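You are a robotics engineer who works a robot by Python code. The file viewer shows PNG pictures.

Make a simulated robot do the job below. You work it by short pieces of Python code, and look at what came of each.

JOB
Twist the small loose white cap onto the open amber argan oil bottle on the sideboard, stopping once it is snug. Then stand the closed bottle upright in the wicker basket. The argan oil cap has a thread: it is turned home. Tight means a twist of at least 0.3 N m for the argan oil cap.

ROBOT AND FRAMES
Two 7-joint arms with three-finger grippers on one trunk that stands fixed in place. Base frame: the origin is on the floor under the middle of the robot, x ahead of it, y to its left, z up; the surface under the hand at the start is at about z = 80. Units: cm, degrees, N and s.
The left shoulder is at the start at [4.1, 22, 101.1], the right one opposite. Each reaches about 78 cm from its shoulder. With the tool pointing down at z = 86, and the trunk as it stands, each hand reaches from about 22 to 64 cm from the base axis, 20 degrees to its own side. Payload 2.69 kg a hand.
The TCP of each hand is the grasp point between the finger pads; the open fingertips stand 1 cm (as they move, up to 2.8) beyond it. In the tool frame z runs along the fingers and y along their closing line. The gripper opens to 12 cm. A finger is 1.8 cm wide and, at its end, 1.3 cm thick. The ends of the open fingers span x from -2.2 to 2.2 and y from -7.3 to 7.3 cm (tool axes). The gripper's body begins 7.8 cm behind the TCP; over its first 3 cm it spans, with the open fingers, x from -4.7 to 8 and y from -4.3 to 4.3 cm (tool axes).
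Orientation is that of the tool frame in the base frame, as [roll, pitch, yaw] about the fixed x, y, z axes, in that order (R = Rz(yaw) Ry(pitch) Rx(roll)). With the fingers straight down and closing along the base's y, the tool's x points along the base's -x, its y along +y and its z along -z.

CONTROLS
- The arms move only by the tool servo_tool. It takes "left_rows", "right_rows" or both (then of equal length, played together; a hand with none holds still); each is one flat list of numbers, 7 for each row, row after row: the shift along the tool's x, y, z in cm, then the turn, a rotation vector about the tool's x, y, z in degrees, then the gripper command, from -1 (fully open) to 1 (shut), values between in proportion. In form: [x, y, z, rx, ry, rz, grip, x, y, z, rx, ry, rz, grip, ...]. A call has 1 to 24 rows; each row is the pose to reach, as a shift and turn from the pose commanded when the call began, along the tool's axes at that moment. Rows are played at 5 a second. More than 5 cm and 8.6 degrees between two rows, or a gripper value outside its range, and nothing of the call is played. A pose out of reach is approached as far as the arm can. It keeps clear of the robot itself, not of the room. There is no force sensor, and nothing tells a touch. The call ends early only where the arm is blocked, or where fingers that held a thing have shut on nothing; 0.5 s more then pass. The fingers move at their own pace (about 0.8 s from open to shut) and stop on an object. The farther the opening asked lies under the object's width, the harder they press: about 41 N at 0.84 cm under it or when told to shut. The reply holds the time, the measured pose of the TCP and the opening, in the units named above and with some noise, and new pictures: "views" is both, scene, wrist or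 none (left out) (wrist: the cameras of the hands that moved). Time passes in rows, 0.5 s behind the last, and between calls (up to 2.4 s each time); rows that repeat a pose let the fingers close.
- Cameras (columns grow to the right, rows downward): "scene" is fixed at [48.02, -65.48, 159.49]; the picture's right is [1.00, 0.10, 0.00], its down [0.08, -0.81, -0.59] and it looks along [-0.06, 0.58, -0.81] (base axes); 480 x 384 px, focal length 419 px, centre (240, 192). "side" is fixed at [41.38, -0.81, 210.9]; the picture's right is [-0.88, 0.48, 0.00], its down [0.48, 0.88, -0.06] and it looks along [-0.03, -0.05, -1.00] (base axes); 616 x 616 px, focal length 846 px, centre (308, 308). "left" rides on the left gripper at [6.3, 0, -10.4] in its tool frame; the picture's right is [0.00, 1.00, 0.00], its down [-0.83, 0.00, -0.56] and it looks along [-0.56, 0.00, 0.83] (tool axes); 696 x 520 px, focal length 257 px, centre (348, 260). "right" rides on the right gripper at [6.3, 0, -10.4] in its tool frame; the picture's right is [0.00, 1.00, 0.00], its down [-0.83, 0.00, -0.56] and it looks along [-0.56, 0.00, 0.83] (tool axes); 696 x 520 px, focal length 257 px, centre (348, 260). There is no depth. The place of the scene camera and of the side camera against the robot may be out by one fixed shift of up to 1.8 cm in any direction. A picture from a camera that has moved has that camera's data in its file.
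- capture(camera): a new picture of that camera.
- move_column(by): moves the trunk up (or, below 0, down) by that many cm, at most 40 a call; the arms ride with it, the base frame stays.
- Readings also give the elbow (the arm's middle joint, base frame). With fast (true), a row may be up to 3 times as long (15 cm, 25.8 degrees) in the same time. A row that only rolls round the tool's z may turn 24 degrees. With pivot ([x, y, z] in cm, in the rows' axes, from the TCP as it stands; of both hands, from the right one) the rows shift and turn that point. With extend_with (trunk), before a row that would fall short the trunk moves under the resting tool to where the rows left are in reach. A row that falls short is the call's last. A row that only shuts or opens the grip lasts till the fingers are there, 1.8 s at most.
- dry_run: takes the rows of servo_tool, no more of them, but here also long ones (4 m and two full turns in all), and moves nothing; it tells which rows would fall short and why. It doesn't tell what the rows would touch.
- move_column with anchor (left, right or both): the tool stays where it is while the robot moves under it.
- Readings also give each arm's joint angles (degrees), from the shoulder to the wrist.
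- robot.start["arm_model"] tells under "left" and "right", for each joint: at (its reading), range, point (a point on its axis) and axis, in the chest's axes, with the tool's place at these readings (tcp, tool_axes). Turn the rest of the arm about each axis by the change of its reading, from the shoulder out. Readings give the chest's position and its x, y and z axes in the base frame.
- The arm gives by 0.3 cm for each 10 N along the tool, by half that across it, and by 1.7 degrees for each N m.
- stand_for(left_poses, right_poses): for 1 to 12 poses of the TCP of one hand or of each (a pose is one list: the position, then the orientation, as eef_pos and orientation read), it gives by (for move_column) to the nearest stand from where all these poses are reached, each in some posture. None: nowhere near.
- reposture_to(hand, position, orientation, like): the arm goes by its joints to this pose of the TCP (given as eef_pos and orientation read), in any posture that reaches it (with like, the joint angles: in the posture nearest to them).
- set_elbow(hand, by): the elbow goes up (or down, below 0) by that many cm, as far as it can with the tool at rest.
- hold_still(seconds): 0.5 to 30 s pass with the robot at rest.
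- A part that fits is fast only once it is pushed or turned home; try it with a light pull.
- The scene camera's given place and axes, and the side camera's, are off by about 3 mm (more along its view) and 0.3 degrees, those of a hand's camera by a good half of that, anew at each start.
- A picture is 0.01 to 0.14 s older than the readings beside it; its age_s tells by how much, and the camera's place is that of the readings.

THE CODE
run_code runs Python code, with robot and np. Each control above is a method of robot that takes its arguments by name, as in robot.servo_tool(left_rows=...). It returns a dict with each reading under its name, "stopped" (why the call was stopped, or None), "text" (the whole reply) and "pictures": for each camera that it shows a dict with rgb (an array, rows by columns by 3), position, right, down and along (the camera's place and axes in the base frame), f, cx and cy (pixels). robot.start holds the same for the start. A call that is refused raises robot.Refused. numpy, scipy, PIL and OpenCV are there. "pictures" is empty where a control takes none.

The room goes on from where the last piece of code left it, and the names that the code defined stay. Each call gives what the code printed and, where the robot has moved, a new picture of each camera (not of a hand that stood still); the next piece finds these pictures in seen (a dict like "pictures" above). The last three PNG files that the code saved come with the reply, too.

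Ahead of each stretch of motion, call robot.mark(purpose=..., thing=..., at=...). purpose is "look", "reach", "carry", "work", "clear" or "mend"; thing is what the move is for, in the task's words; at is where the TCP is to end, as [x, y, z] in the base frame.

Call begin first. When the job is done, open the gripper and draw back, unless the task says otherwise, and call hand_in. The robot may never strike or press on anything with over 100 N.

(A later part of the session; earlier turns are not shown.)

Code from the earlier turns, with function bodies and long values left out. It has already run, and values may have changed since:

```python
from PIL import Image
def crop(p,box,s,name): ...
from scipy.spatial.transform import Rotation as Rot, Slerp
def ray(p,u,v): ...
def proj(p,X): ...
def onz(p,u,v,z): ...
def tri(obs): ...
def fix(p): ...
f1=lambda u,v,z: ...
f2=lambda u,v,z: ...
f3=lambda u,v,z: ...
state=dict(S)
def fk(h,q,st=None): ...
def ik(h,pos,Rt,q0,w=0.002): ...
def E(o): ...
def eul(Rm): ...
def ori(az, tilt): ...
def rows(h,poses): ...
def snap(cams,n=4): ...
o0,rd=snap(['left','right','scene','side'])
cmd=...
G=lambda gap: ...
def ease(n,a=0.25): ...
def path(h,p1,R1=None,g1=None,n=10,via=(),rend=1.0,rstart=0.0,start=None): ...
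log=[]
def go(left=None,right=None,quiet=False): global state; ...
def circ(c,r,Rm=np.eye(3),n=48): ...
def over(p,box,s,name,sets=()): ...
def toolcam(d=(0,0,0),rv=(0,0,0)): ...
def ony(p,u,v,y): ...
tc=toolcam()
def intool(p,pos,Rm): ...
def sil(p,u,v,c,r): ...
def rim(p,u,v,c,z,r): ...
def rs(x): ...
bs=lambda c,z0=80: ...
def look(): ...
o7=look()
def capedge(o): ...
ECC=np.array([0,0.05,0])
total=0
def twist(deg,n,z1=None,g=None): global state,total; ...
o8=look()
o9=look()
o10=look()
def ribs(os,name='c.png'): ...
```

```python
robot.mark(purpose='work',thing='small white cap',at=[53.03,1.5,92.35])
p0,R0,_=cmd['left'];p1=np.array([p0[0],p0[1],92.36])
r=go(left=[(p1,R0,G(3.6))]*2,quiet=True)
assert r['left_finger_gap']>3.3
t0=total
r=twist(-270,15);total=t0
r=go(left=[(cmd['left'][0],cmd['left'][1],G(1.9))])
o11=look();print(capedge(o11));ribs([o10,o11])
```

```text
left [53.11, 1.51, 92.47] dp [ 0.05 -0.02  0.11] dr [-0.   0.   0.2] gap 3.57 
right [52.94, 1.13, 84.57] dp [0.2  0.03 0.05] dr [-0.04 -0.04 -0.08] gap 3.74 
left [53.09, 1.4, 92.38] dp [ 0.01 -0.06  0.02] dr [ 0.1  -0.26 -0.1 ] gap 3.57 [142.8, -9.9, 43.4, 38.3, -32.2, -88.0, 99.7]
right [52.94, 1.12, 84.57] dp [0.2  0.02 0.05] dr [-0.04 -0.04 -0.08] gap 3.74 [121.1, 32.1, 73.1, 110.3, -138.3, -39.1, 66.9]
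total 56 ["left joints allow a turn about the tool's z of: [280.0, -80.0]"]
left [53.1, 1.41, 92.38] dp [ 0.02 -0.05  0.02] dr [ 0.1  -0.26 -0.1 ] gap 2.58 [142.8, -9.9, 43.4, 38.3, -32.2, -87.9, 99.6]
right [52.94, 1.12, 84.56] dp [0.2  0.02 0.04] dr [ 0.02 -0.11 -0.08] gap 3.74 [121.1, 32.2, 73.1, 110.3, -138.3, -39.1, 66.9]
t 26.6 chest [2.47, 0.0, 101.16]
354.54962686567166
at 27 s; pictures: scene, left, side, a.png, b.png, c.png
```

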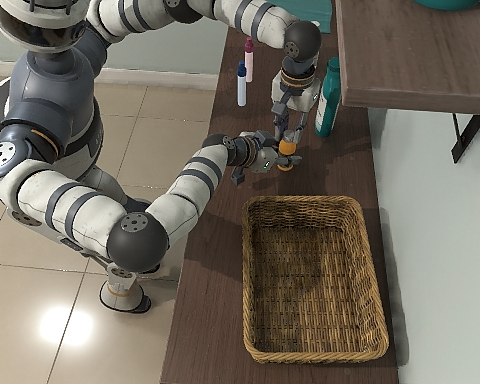

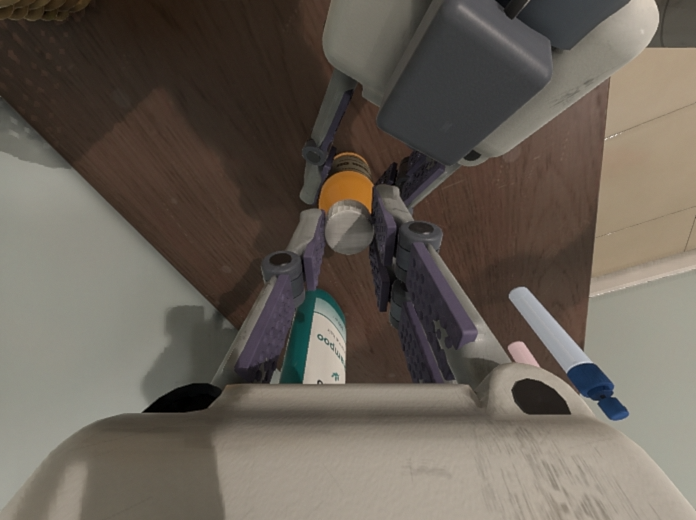

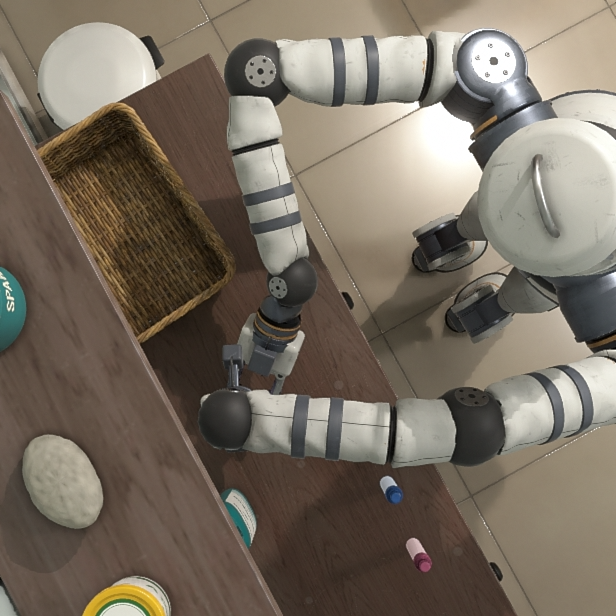

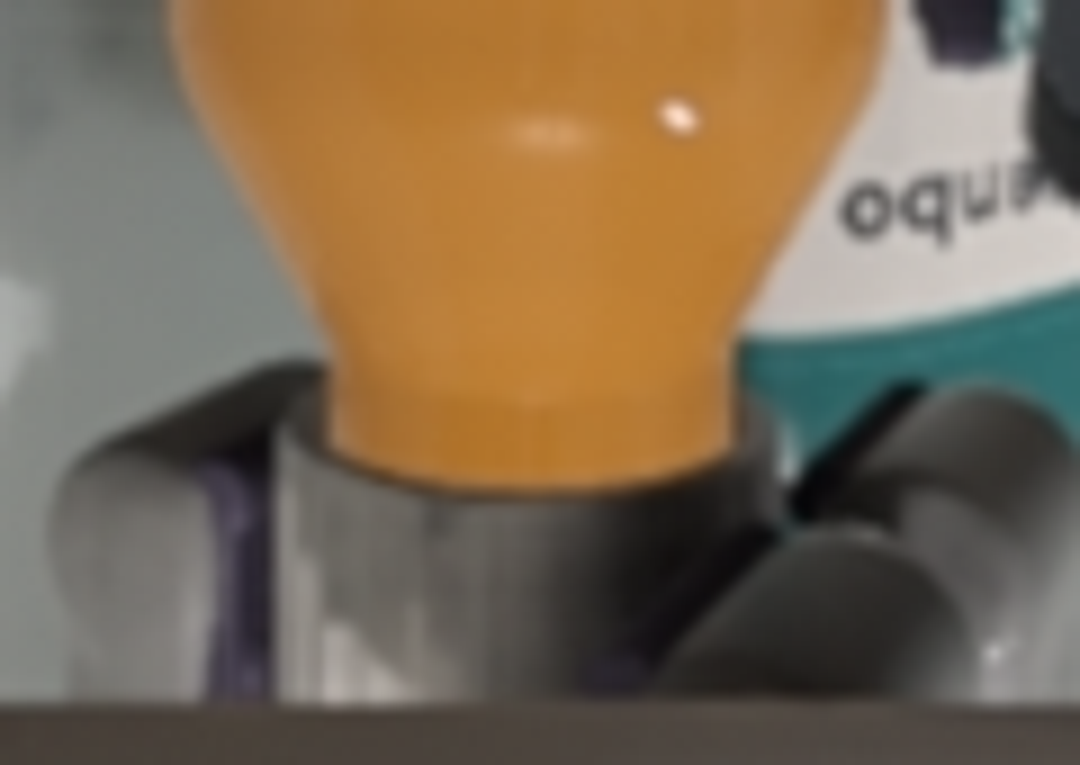

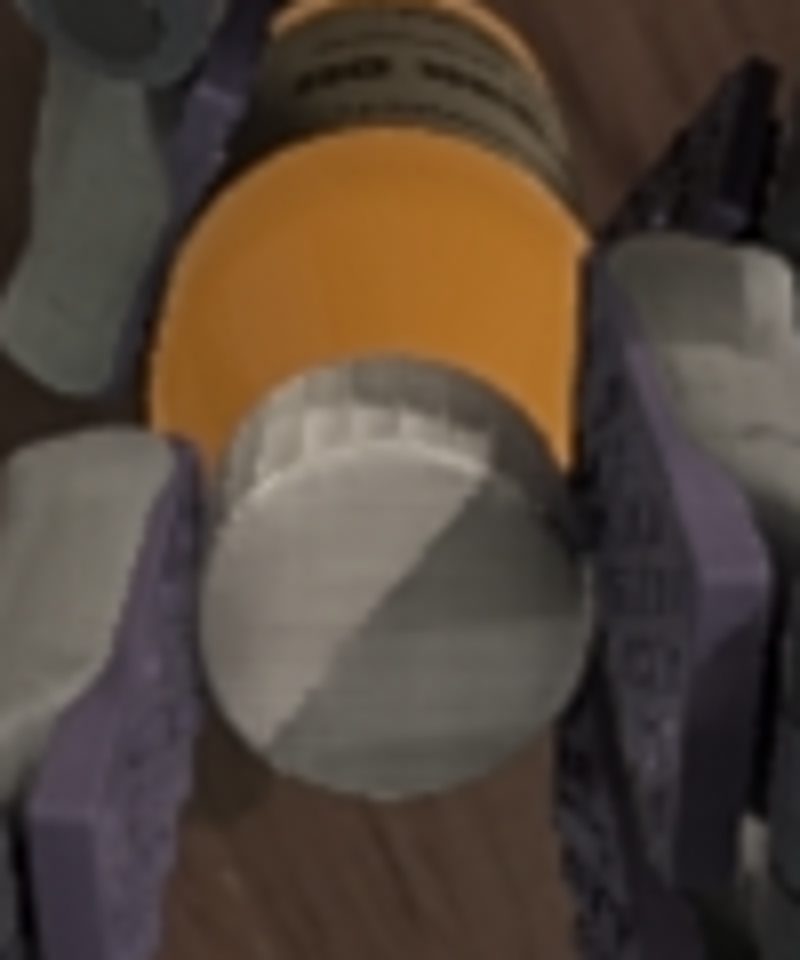

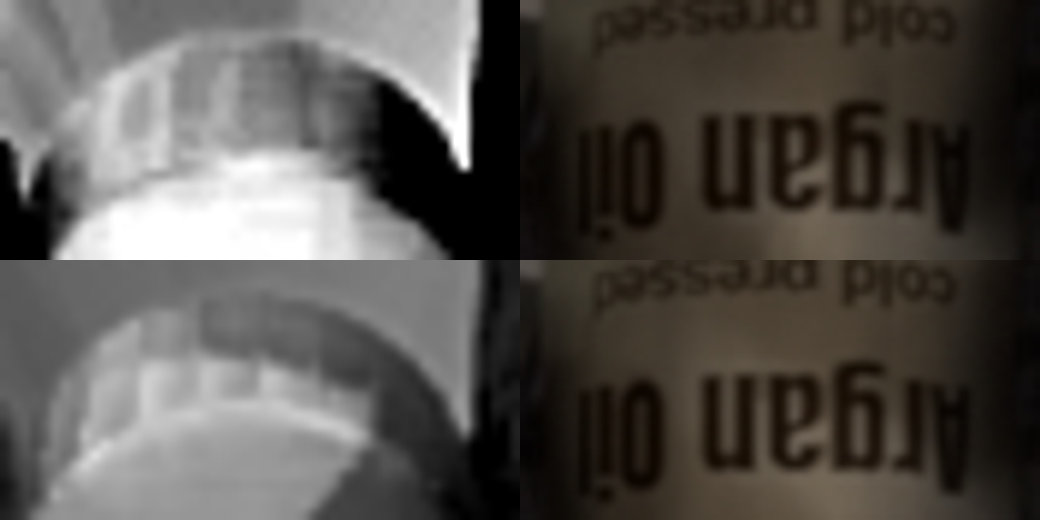

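```python
def lag(): return Rot.from_matrix(E(state['left_orientation'])@cmd['left'][1].T).as_rotvec(degrees=True)[2]
robot.mark(purpose='work',thing='small white cap',at=[53.03,1.5,92.15])
hist=[o11]
for i in range(6):
    r=twist(40,3,cmd['left'][0][2]-0.04)
    o,_=snap(['left','right']);hist.append(o);print('lag',round(lag(),2),'edge',round(capedge(o),2))
    if r['stopped'] or lag()>0.55 or capedge(hist[-2])-capedge(o)<0.35: break
o12=look();ribs(hist[-4:])
```

```text
left [53.07, 1.4, 92.35] dp [ 0.01 -0.04  0.03] dr [-0.14 -0.4  -0.2 ] gap 2.58 [142.3, -8.5, 47.2, 39.7, -36.1, -87.8, 61.0]
right [52.91, 1.14, 84.57] dp [0.17 0.04 0.05] dr [-0.07 -0.19 -0.05] gap 3.74 [121.0, 32.1, 73.2, 110.4, -138.5, -39.3, 67.0]
total 366 ["left joints allow a turn about the tool's z of: [240.0, -120.0]"]
lag -0.2 edge 353.74
left [53.2, 1.46, 92.38] dp [0.17 0.03 0.1 ] dr [-0.32 -0.44 -0.3 ] gap 2.58 [140.3, -6.9, 53.7, 40.0, -42.8, -89.0, 23.1]
right [52.9, 1.14, 84.57] dp [0.16 0.04 0.05] dr [-0.13 -0.11 -0.05] gap 3.74 [120.8, 32.1, 73.1, 110.3, -138.6, -39.2, 67.0]
total 406 ["left joints allow a turn about the tool's z of: [200.0, -160.0]"]
lag -0.3 edge 353.21
left [53.21, 1.41, 92.34] dp [ 0.21 -0.04  0.1 ] dr [ 0.04 -0.22 -0.2 ] gap 2.58 [139.0, -6.9, 56.6, 38.7, -45.9, -90.6, -16.5]
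right [52.91, 1.15, 84.56] dp [0.17 0.05 0.04] dr [ 0.11 -0.04 -0.02] gap 3.74 [120.8, 32.0, 73.0, 110.1, -138.3, -39.0, 67.0]
total 446 ["left joints allow a turn about the tool's z of: [160.0, -200.0]"]
lag -0.2 edge 352.45
left [52.83, 1.44, 92.29] dp [-0.16 -0.05  0.09] dr [-0.02 -0.3   0.1 ] gap 2.58 [137.7, -5.2, 62.6, 40.2, -51.8, -91.6, -54.1]
right [52.91, 1.18, 84.57] dp [0.17 0.08 0.05] dr [-0.2  -0.03 -0.05] gap 3.74 [121.0, 32.0, 73.0, 110.2, -138.2, -39.2, 66.9]
total 486 ["left joints allow a turn about the tool's z of: [120.0, -240.0]"]
lag 0.1 edge 351.72
left [52.82, 1.46, 92.26] dp [-0.18 -0.06  0.1 ] dr [-0.28 -0.15  0.4 ] gap 2.58 [136.8, -4.8, 65.0, 39.8, -54.1, -92.6, -93.7]
right [52.93, 1.16, 84.57] dp [0.19 0.06 0.05] dr [-0.06  0.08 -0.5 ] gap 3.74 [120.9, 31.9, 73.3, 110.3, -138.5, -39.8, 67.5]
total 526 ["left joints allow a turn about the tool's z of: [80.0, -280.0]"]
lag 0.4 edge 350.73
left [52.94, 1.31, 92.2] dp [-0.09 -0.22  0.08] dr [-0.31  0.07  0.6 ] gap 2.58 [135.9, -4.4, 69.0, 39.7, -57.9, -94.2, -132.5]
right [52.86, 1.27, 84.69] dp [0.12 0.17 0.17] dr [-0.24 -0.07 -0.63] gap 3.64 [121.4, 31.7, 73.3, 110.3, -138.2, -40.1, 67.3]
total 566 ["left joints allow a turn about the tool's z of: [40.0, -320.0]"]
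lag 0.6 edge 354.03
at 33 s; pictures: scene, left, side, a.png, b.png, c.png
```

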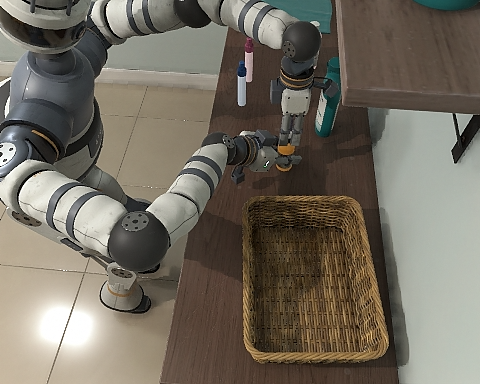

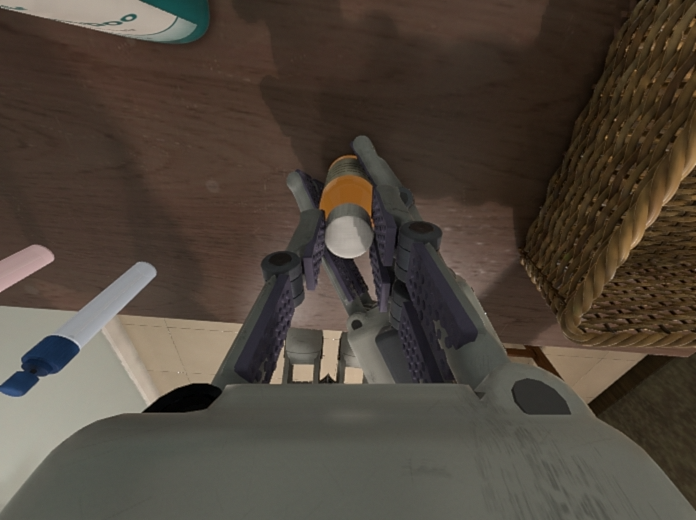

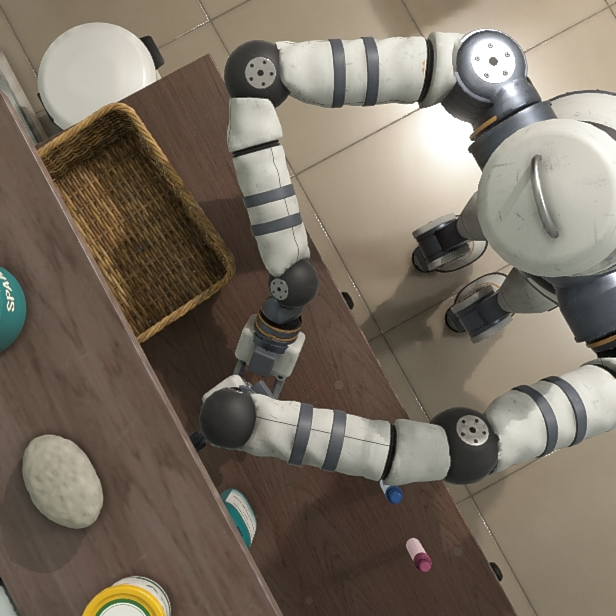

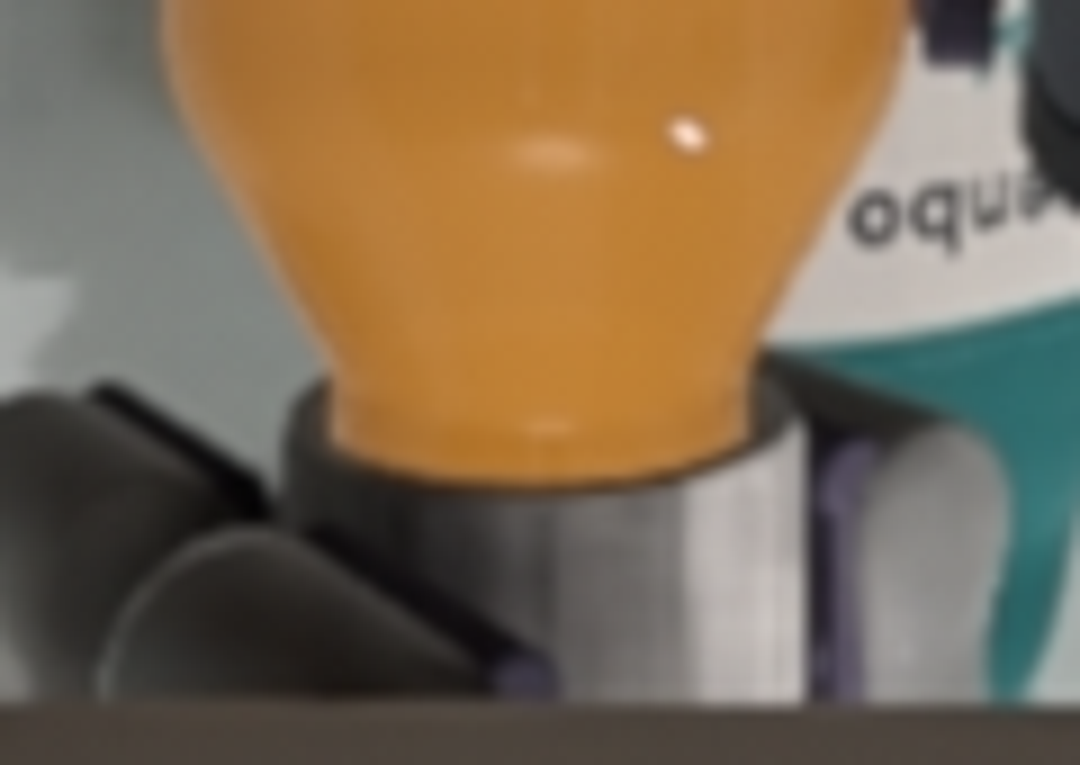

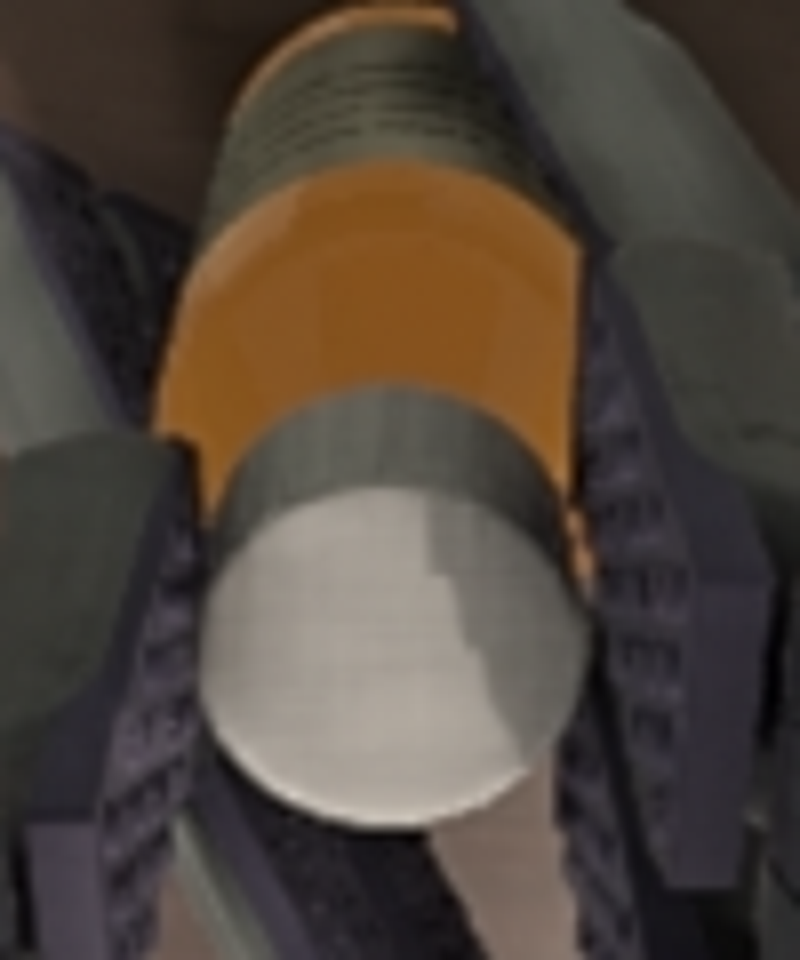

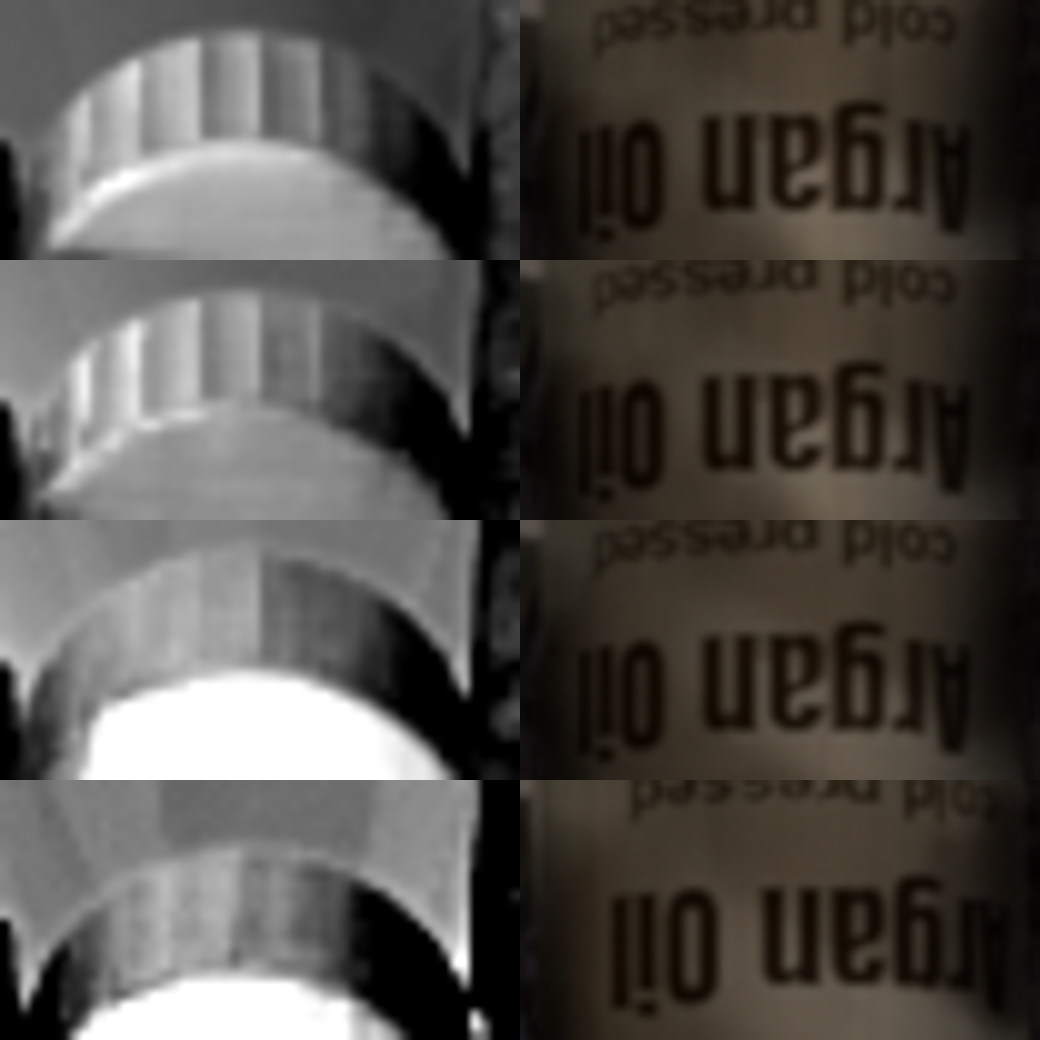

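```python
for r,c in log[5:]:
    out=[]
    for h in ('left','right'):
        p,Rm,_=fk(h,r[h+'_joint angles'],r)
        out+=[Rot.from_matrix(Rm@c[h][1].T).as_rotvec(degrees=True)[2].round(2),Rot.from_matrix(E(r[h+'_orientation'])@c[h][1].T).as_rotvec(degrees=True)[2].round(2),(p-c[h][0]).round(2)]
    print(r['time'],*out)
for o,(r,c) in zip(hist,log[-7:]):
    out=[]
    for h in ('left','right'):
        Rc=np.array([o[h][k] for k in ('right','down','along')]).T@np.linalg.inv(np.array([tc[k] for k in ('right','down','along')]).T)
        out.append(Rot.from_matrix(Rc@c[h][1].T).as_rotvec(degrees=True).round(2))
    print(r['time'],*out)
Image.fromarray(np.hstack([h['right']['rgb'][115:385,270:430] for h in hist[-3:]])).resize((1440,810),Image.BICUBIC).save('a.png')
Image.fromarray(o12['right']['rgb']).save('b.png')
```

```text
14.9 0.26 0.2 [ 0.04 -0.02 -0.02] 0.11 0.0 [ 0.06  0.   -0.05]
15.4 0.25 0.2 [-0.03 -0.04  0.37] 0.07 0.1 [ 0.08  0.05 -0.02]
17.9 0.2 0.3 [ 0.01 -0.03  0.16] -0.05 0.05 [0.08 0.11 0.08]
19.6 -0.08 -0.2 [ 0.06 -0.22  0.19] -0.07 -0.02 [ 0.17 -0.03  0.06]
20.8 0.38 0.3 [ 0.07 -0.12  0.17] 0.01 -0.05 [ 0.11  0.01 -0.01]
21.8 0.22 0.2 [ 0.11 -0.07 -0.06] 0.07 -0.08 [ 0.12 -0.02  0.  ]
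25.2 0.0 -0.1 [ 0.02 -0.   -0.02] 0.09 -0.08 [ 0.06  0.11 -0.04]
26.6 -0.1 -0.1 [ 0.05 -0.02 -0.02] -0.01 -0.08 [ 0.1   0.03 -0.03]
27.7 -0.28 -0.2 [ 0.02 -0.   -0.04] 0.04 -0.05 [ 0.04  0.12 -0.03]
28.9 -0.22 -0.3 [-0.   -0.1   0.12] 0.03 -0.05 [-0.    0.03  0.12]
30.1 -0.23 -0.2 [ 0.05 -0.14  0.12] 0.0 -0.02 [0.01 0.06 0.03]
31.1 0.09 0.1 [-0.01 -0.17  0.13] -0.02 -0.05 [0.04 0.05 0.01]
32.2 0.27 0.4 [-0.   -0.09  0.18] -0.51 -0.5 [0.07 0.08 0.14]
33.2 0.54 0.6 [-0.09 -0.12  0.14] -0.5 -0.63 [0.14 0.2  0.03]
26.6 [-0.07 -0.05 -0.28] [-0.19 -0.03  0.22]
27.7 [-0.1  -0.31 -0.52] [-0.29 -0.15  0.17]
28.9 [-0.12 -0.34 -0.58] [-0.31 -0.1   0.18]
30.1 [ 0.1  -0.07 -0.5 ] [-0.17  0.1   0.18]
31.1 [-0.12 -0.27 -0.15] [-0.34 -0.02  0.2 ]
32.2 [-0.16 -0.25 -0.07] [-0.36  0.04 -0.4 ]
33.2 [-0.3  -0.14  0.32] [-0.46 -0.07 -0.34]
at 33 s; pictures: a.png, b.png
```

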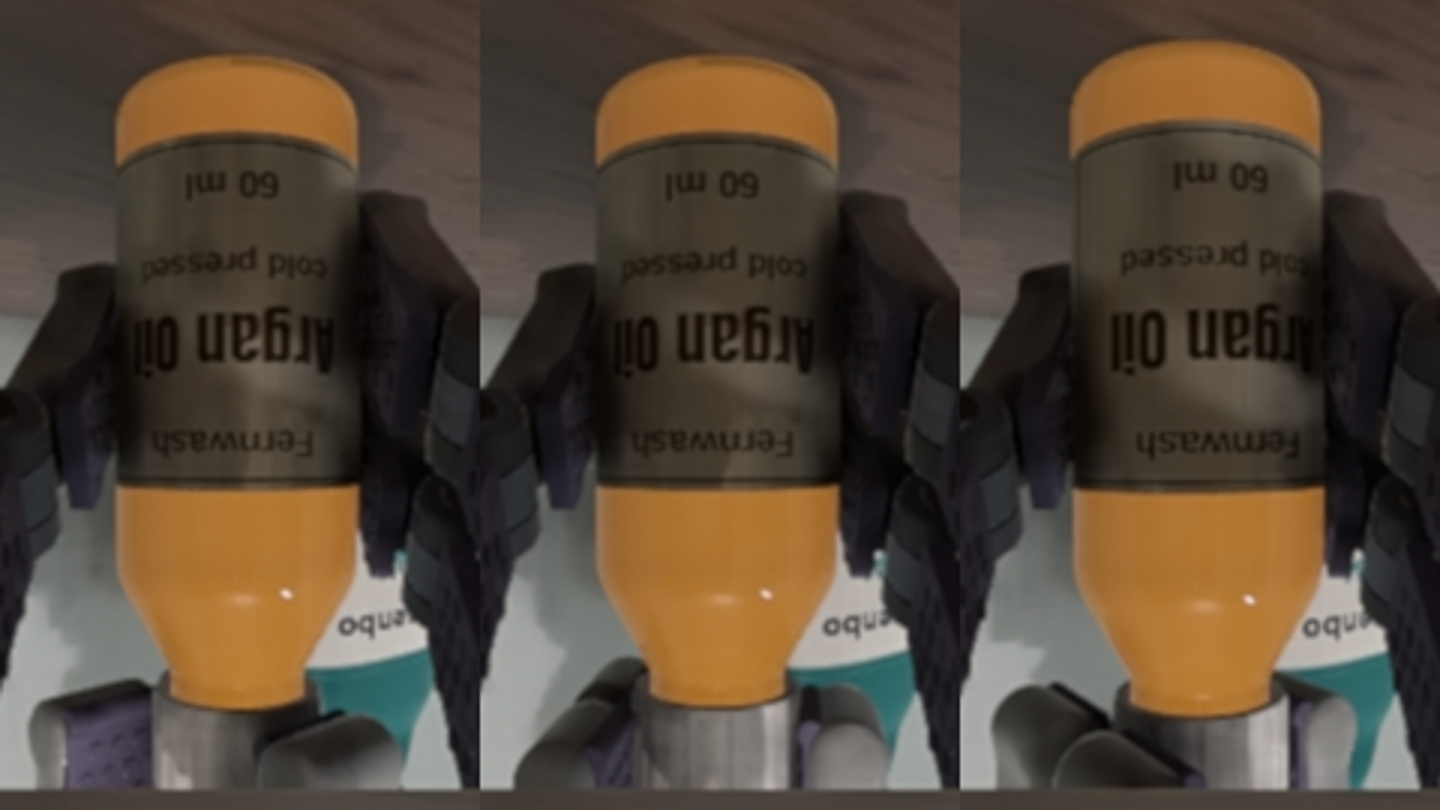

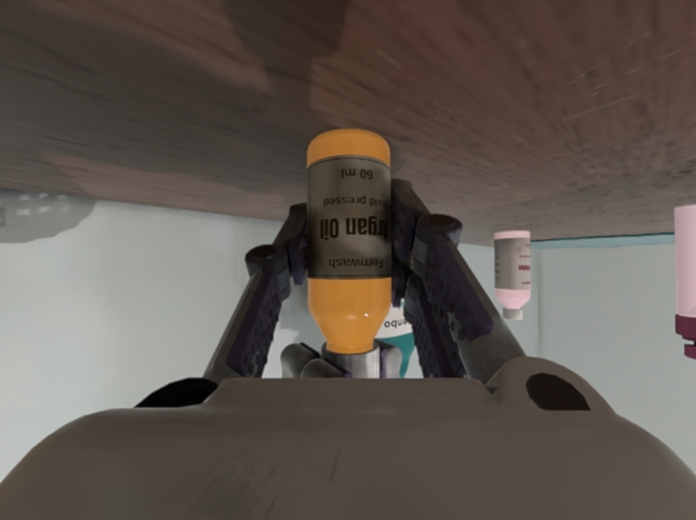

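```python
robot.mark(purpose='work',thing='small white cap',at=[53.03,1.53,92.08])
pl,Rl,_=cmd['left'];pr_,Rr_,_=cmd['right']
Z=lambda a:Rot.from_euler('z',a,degrees=True).as_matrix()
r=go(left=[(pl-[0,0,0.04*a/14],Rl@Z(a),1.0) for a in (0,2,6,10,14)],right=[(pr_,Rr_,1.0)]*5);total+=14
o13=look();hist.append(o13);ribs(hist[-3:]);print(lag(),capedge(o13))
for h in ('left','right'): print(Rot.from_matrix(fk(h,r[h+'_joint angles'],r)[1]@cmd[h][1].T).as_rotvec(degrees=True).round(2))
Image.fromarray(np.hstack([h['right']['rgb'][115:385,270:430] for h in hist[-3:]])).resize((1440,810),Image.BICUBIC).save('a.png')
```

```text
left [52.99, 1.27, 92.19] dp [-0.04 -0.26  0.11] dr [-0.24 -0.27  1.  ] gap 2.58 [135.7, -4.4, 69.5, 39.7, -58.5, -94.2, -145.8]
right [52.85, 1.28, 84.68] dp [0.11 0.18 0.16] dr [ 0.09  0.07 -1.04] gap 3.64 [121.1, 31.7, 73.7, 110.5, -138.9, -40.8, 68.3]
t 34.6 chest [2.5, 0.04, 101.13]
0.9994731011760132 354.0897009966777
[-0.24 -0.05  1.09]
[ 0.1  -0.06 -1.2 ]
at 35 s; pictures: scene, left, side, b.png, c.png, a.png
```

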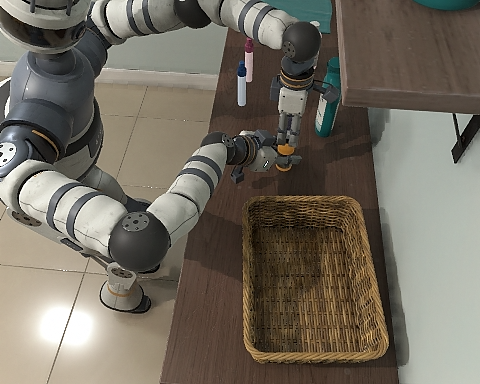

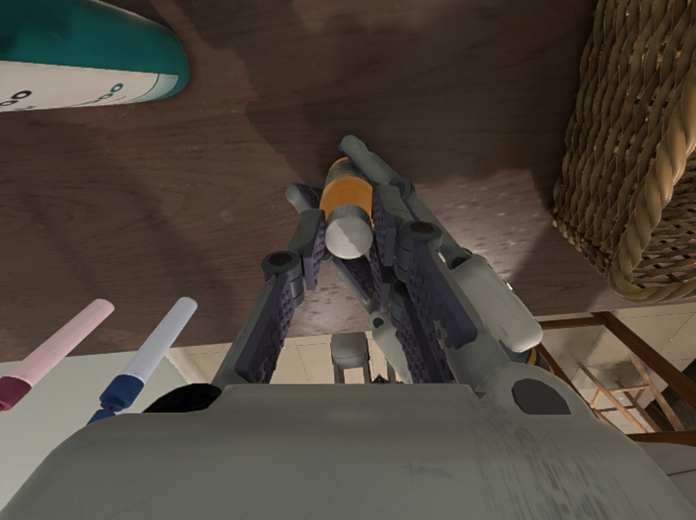

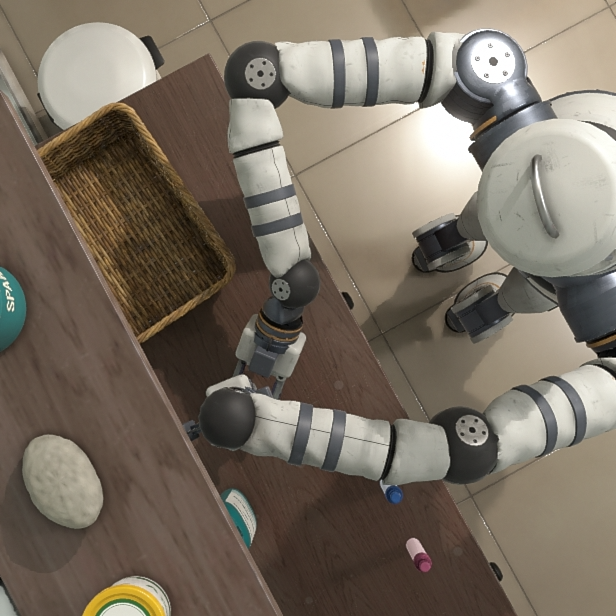

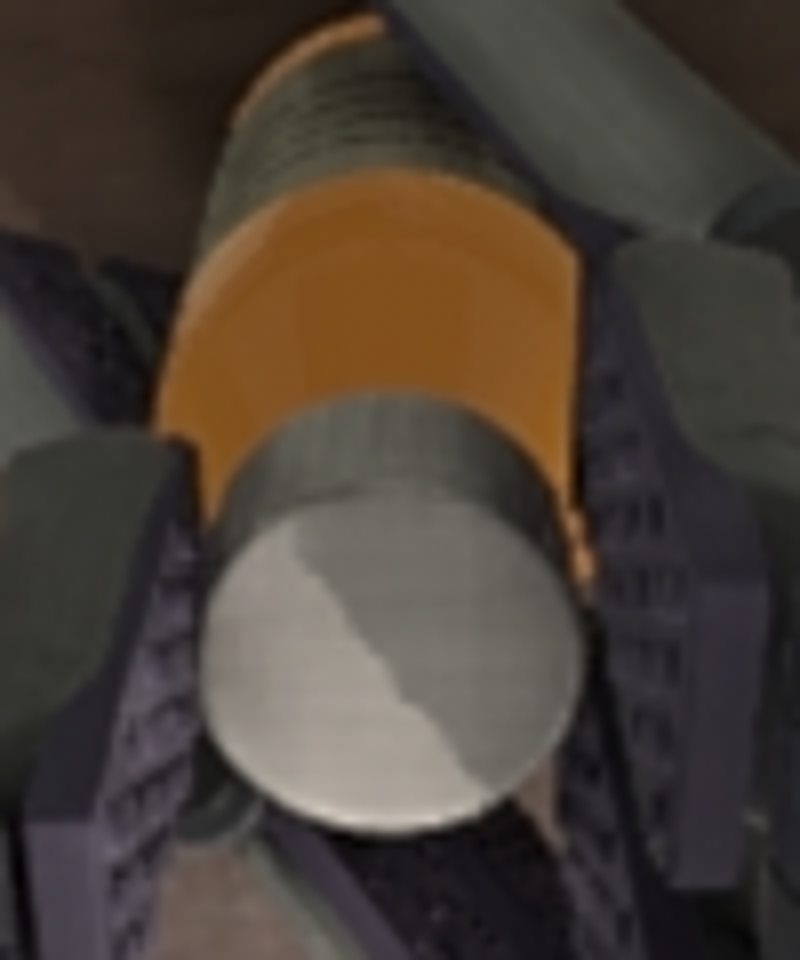

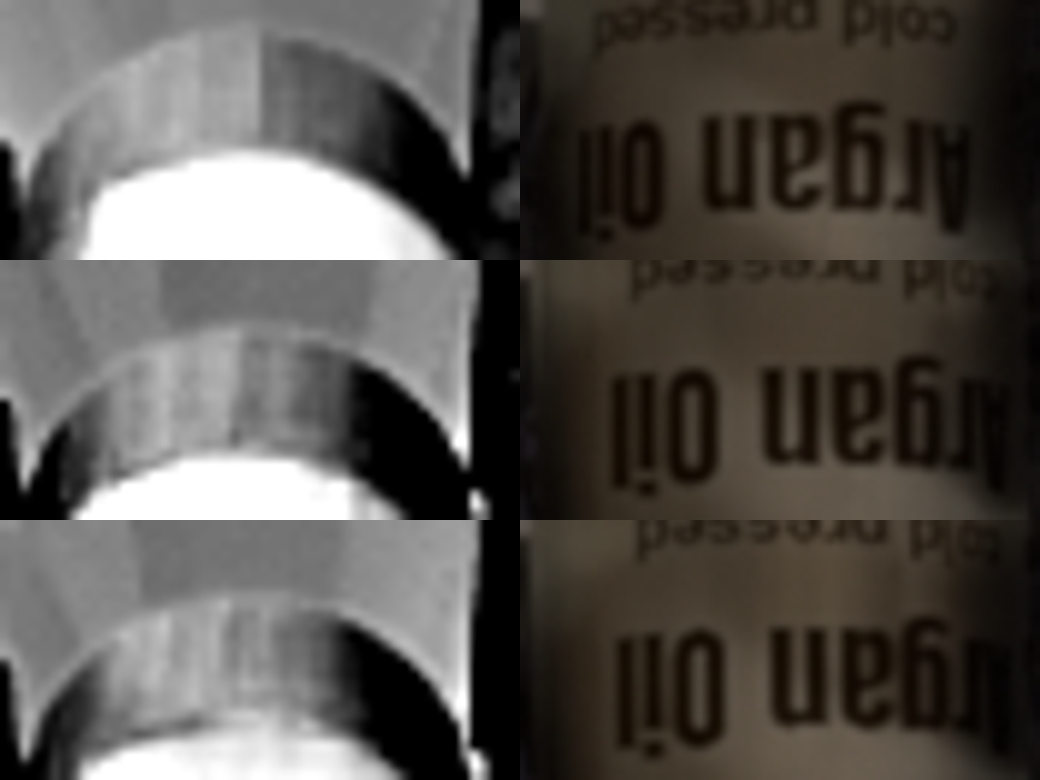

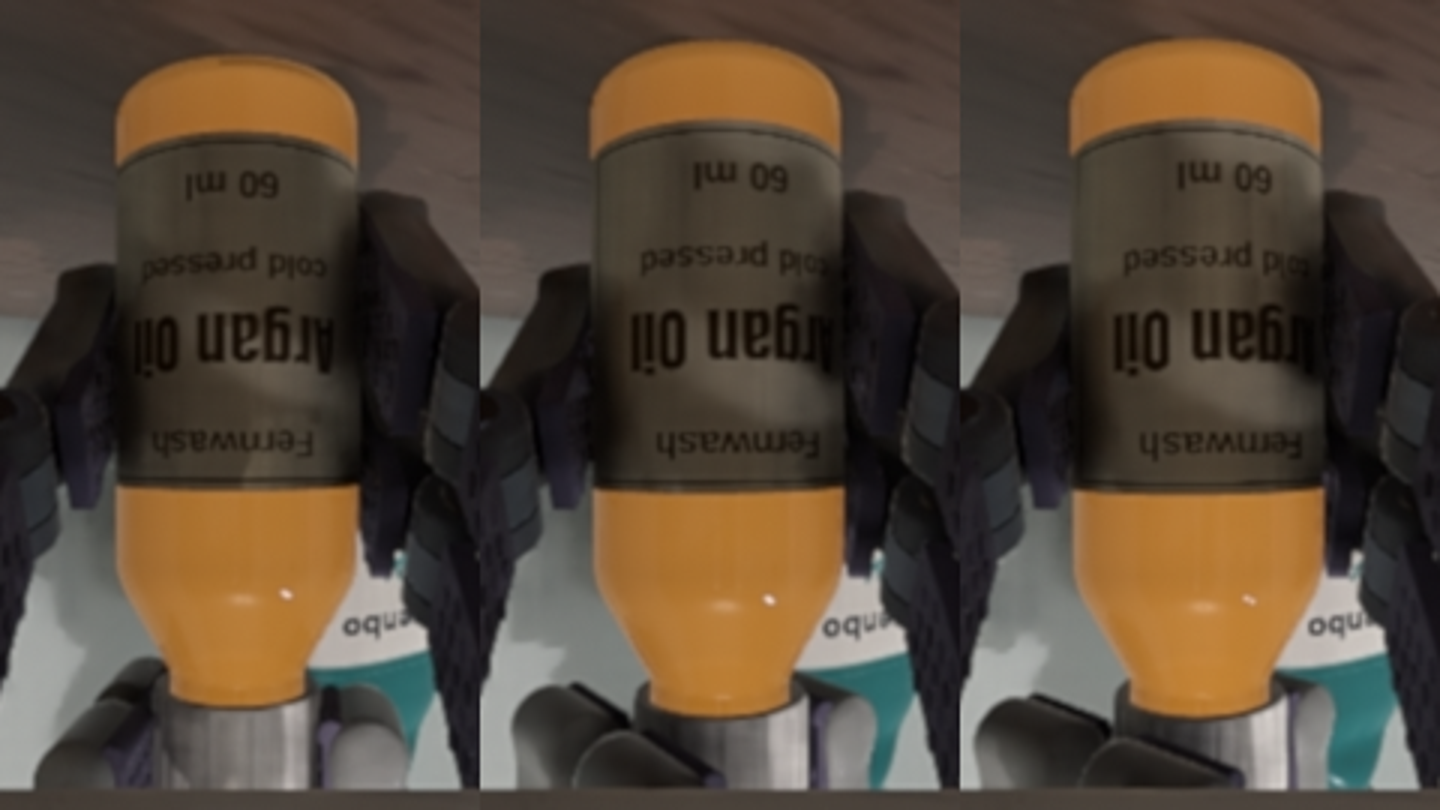

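```python
robot.mark(purpose='clear',thing='small white cap',at=[40,15,106])
pl,Rl,_=cmd['left']
st=(pl+[0,-0.1,0.1],Rl,G(4.2))
ps=[st,st]+path('left',[40,15,106],Rl@Z(-40),G(8),n=11,via=[[53,1.5,98],[48,6,101]],rstart=0.3,start=st)
print(robot.dry_run(left_rows=rows('left',ps))['text'])
print([p[0].round(1).tolist() for p in ps])
ps[0]=(pl,Rl,G(4.2))
r=go(left=ps)
o14,_=snap(['left','right','scene','side'])
crop(o14['scene'],(250,100,320,180),12,'a.png')
crop(o14['side'],(210,360,300,440),10,'b.png')
```

```text
every row is in reach
[[53.0, 1.4, 92.2], [53.0, 1.4, 92.2], [53.0, 1.4, 92.6], [52.9, 1.6, 93.7], [52.4, 2.0, 95.4], [51.5, 2.9, 97.1], [50.3, 4.1, 98.6], [48.6, 5.8, 100.2], [46.6, 7.8, 101.7], [44.3, 10.2, 103.3], [42.0, 12.8, 104.7], [40.5, 14.4, 105.7], [40.0, 15.0, 106.0]]
left [40.1, 14.92, 106.12] dp [ 0.1  -0.08  0.12] dr [-0.03 -0.14 -0.2 ] gap 7.87 [161.1, 29.2, 72.1, 83.2, -49.4, -103.0, -96.3]
right [52.78, 1.16, 84.6] dp [0.04 0.06 0.08] dr [ 0.11 -0.04  0.08] gap 3.64 [120.7, 32.1, 73.0, 110.1, -138.5, -39.0, 67.0]
t 38.4 chest [2.34, -0.03, 101.49]
at 38 s; pictures: scene, left, side, a.png, b.png
```

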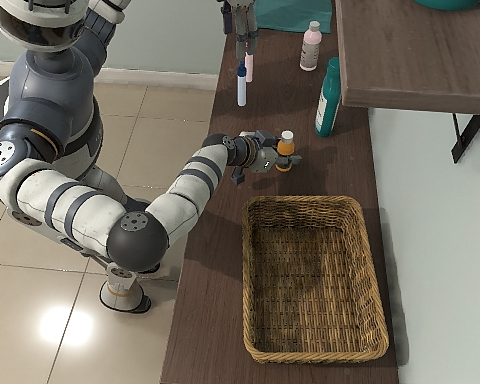

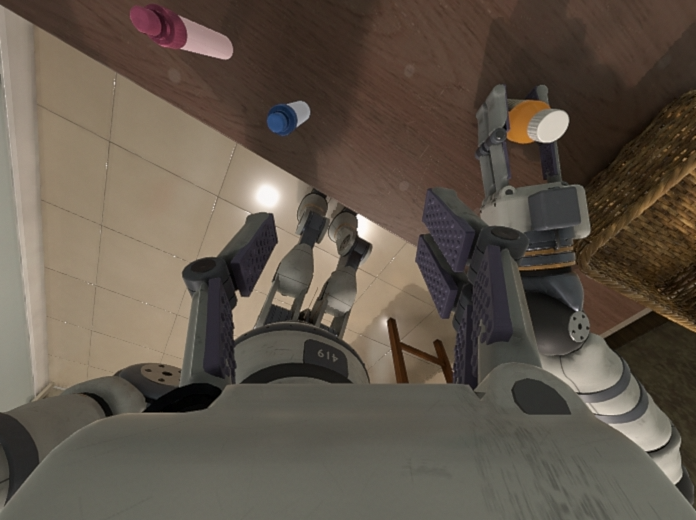

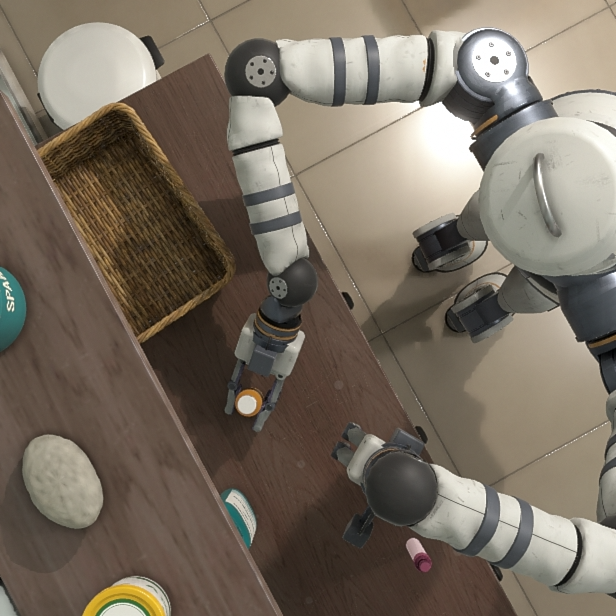

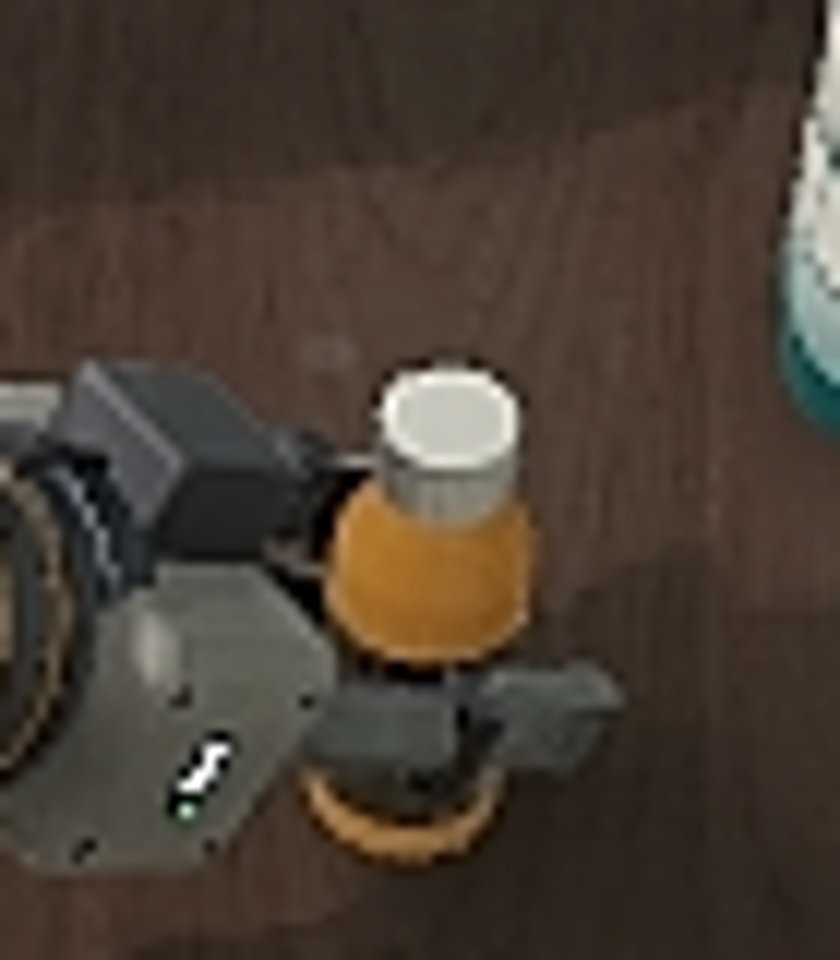

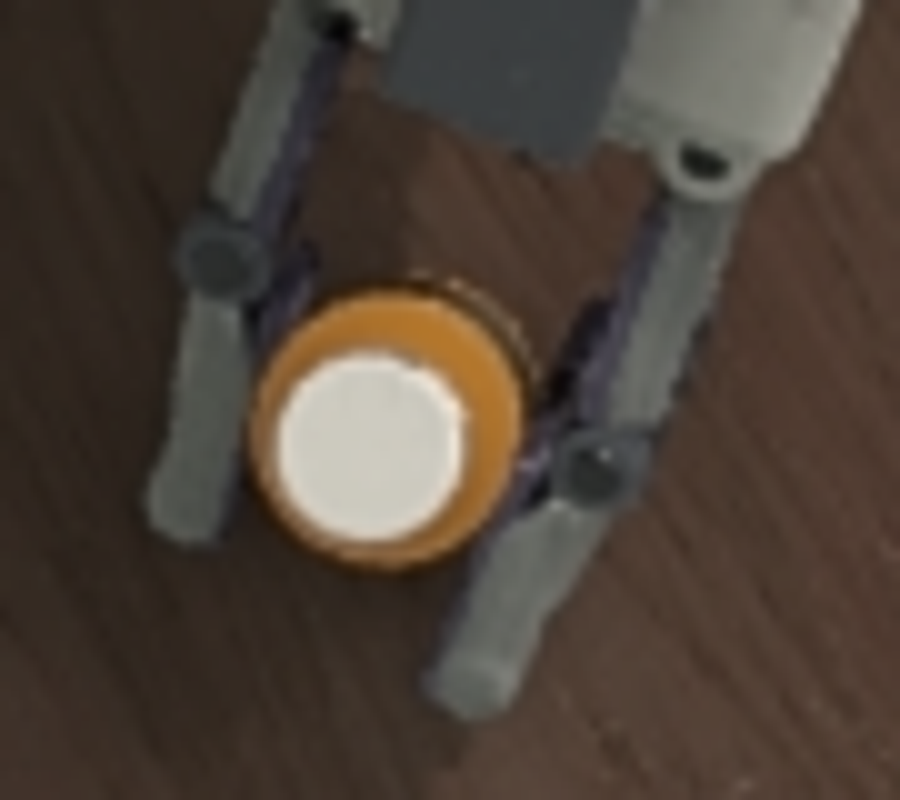

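```python
import cv2
from scipy.ndimage import gaussian_filter
def ortho(p,z,xr=(53,62),yr=(-38,-20),st=0.08):
    X,Y=np.meshgrid(np.arange(*xr,st),np.arange(*yr,st));uv=proj(p,np.stack([X,Y,X*0+z],-1))-0.5
    a=cv2.remap(p['rgb'].astype(np.float32).mean(2),uv[...,0].astype(np.float32),uv[...,1].astype(np.float32),cv2.INTER_CUBIC)
    a=np.log(np.maximum(a,1)+5);a=gaussian_filter(a,1.5)-gaussian_filter(a,10);return (a/a.std()).astype(np.float32)
for nm,xr,yr in (('basket',(53,62),(-38,-20)),('table',(40,50),(-10,-1))):
    A=ortho(fix(o0['scene']),80,xr,yr);Bq=ortho(fix(o0['side']),80,xr,yr)
    m=cv2.matchTemplate(A,Bq[20:-20,20:-20],cv2.TM_CCOEFF_NORMED);j,i=np.unravel_index(m.argmax(),m.shape)
    yc=np.mean(yr);k=(yc+64.9)/79.8-(yc+0.3)/131.2
    print(nm,m.max().round(2),(i-20)*.08,(j-20)*.08,'dz',round((j-20)*.08/k,2))
bc=np.array([57.8,-30.2]);Rb=Z(5.6)[:2,:2]
def clr(X):
    q=np.abs((X[:,:2]-bc)@Rb);t=np.clip((89.2-X[:,2])/9,0,1)*1.2
    d=q-(np.array([11.65,15.5])-t[:,None]-2.5)
    sd_=np.linalg.norm(np.maximum(d,0),axis=1)+np.minimum(d.max(1),0)-2.5
    return np.hypot(sd_,np.maximum(X[:,2]-89.2,0))-0.7
def boxp(x,y,z,n=6): return np.array(np.meshgrid(np.linspace(*x,n),np.linspace(*y,n),np.linspace(*z,n))).reshape(3,-1).T
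hand=np.vstack([boxp((-2.3,2.3),(-5,5),(-8,2.8)),boxp((-3,3),(-4.3,4.3),(-14,-7.8)),boxp((5.5,9),(-1.5,1.5),(-13,-9.5)),boxp((3,7.5),(-.6,.6),(-15.5,-12)),boxp((-4,4),(-4,4),(-26,-14))])
bot=np.vstack([circ([52.95,1.3,z],2,n=12) for z in (80,83,86,90)]);bot_t=(bot-cmd['right'][0])@cmd['right'][1]
RK=ori(66,35);Pk=np.array([59.3,-25.3,86.6])
p0=cmd['right'][0]
pc=path('right',Pk,RK,None,n=22,via=[p0+[0,0,11],[53.5,-4,99],[59,-21,99.5],Pk+[0,0,11]],rstart=0.2,rend=0.75)
q=np.array(state['right_joint angles'])
for p,Rm,g in pc+[(Pk-[0,0,1.7],RK,1)]:
    q,e=ik('right',p,Rm,q)
    print(p.round(1),round(clr(p+hand@Rm.T).min(),1),round(clr(p+bot_t@Rm.T).min(),1),fk('right',q)[2][3].round(0))
print(max(np.linalg.norm(a[0]-b[0]) for a,b in zip(pc,pc[1:])))
print(robot.dry_run(right_rows=rows('right',pc+[(Pk-[0,0,2],RK,1)]))['text'])
```

```text
basket 0.54 0.4 -0.4 dz -0.6
table 0.69 0.32 0.08 dz 0.1
[52.7  1.1 85.1] 4.6 13.7 [ 30. -35. 104.]
[52.7  1.1 86.6] 5.0 13.7 [ 30. -35. 105.]
[52.8  0.9 88.9] 6.1 13.5 [ 29. -35. 107.]
[52.8  0.6 91.5] 6.5 13.1 [ 29. -36. 108.]
[53.  -0.2 94.1] 6.6 12.4 [ 28. -36. 110.]
[53.2 -1.4 96.1] 6.7 11.3 [ 27. -37. 111.]
[53.6 -3.1 97.4] 6.3 10.1 [ 26. -38. 110.]
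[54.1 -5.1 98.1] 6.3 8.5 [ 26. -40. 110.]
[54.7 -7.4 98.6] 6.7 6.8 [ 25. -41. 108.]
[55.5 -9.9 98.9] 5.9 5.4 [ 25. -42. 107.]
[ 56.3 -12.5  99.1] 5.7 4.7 [ 24. -43. 106.]
[ 57.  -15.2  99.1] 5.8 4.7 [ 24. -43. 105.]
[ 57.7 -17.6  99.1] 5.7 4.7 [ 24. -43. 105.]
[ 58.3 -19.8  98.9] 5.7 5.3 [ 25. -42. 104.]
[ 58.7 -21.7  98.5] 6.2 6.1 [ 25. -42. 104.]
[ 59.  -23.2  97.5] 6.2 6.7 [ 26. -42. 104.]
[ 59.2 -24.2  95.7] 5.0 7.0 [ 25. -42. 103.]
[ 59.3 -24.9  93.3] 4.1 6.8 [ 25. -42. 102.]
[ 59.3 -25.2  90.8] 3.3 6.5 [ 25. -43. 101.]
[ 59.3 -25.3  88.6] 2.8 6.2 [ 25. -43. 100.]
[ 59.3 -25.3  87.1] 2.6 6.0 [ 25. -43.  99.]
[ 59.3 -25.3  86.6] 2.5 5.9 [ 25. -43.  99.]
[ 59.3 -25.3  84.9] 2.3 5.7 [ 25. -43.  98.]
2.7499481061279583
every row is in reach
at 38 s; pictures: scene, side
```

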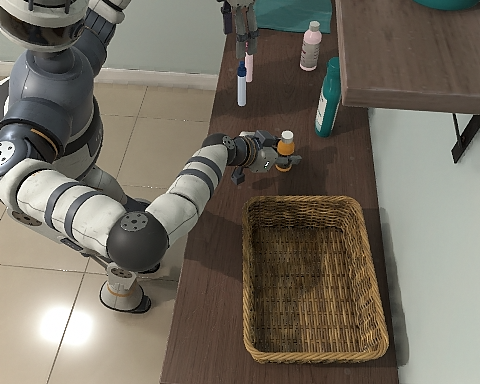

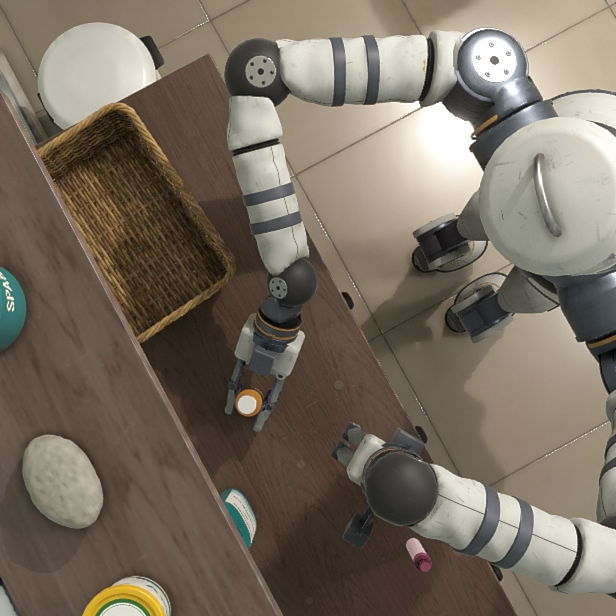

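```python
RK=ori(68,35);Pk=np.array([59.4,-25.0,86.8])
pc=path('right',Pk,RK,None,n=20,via=[p0+[0,0,10],[53.5,-4,98],[59,-21,98.5],Pk+[0,0,10]],rstart=0.2,rend=0.75)
print(min(clr(p+np.vstack([hand,bot_t])@Rm.T).min() for p,Rm,g in pc))
d=robot.dry_run(right_rows=rows('right',pc+[(Pk-[0,0,2.3],RK,1)]))['text'];print(d);assert 'every row' in d
robot.mark(purpose='carry',thing='closed argan oil bottle',at=[59.4,-25.0,85.2])
r=go(right=pc)
o15,_=snap(['right','scene','side'])
crop(o15['scene'],(230,180,400,370),5,'a.png')
crop(o15['right'],(230,60,470,260),4,'b.png')
```

```text
2.462438820914824
every row is in reach
left [40.08, 14.92, 106.15] dp [ 0.08 -0.08  0.15] dr [ 0.05 -0.08 -0.2 ] gap 7.87 [161.1, 29.2, 72.1, 83.1, -49.4, -103.0, -96.3]
right [59.43, -25.16, 86.77] dp [ 0.03 -0.16 -0.03] dr [ 0.37 -0.15 -0.2 ] gap 3.64 [108.6, 48.8, 94.1, 55.3, -40.9, -66.8, -73.0]
t 42.8 chest [2.34, -0.03, 101.51]
at 43 s; pictures: scene, right, side, a.png, b.png
```

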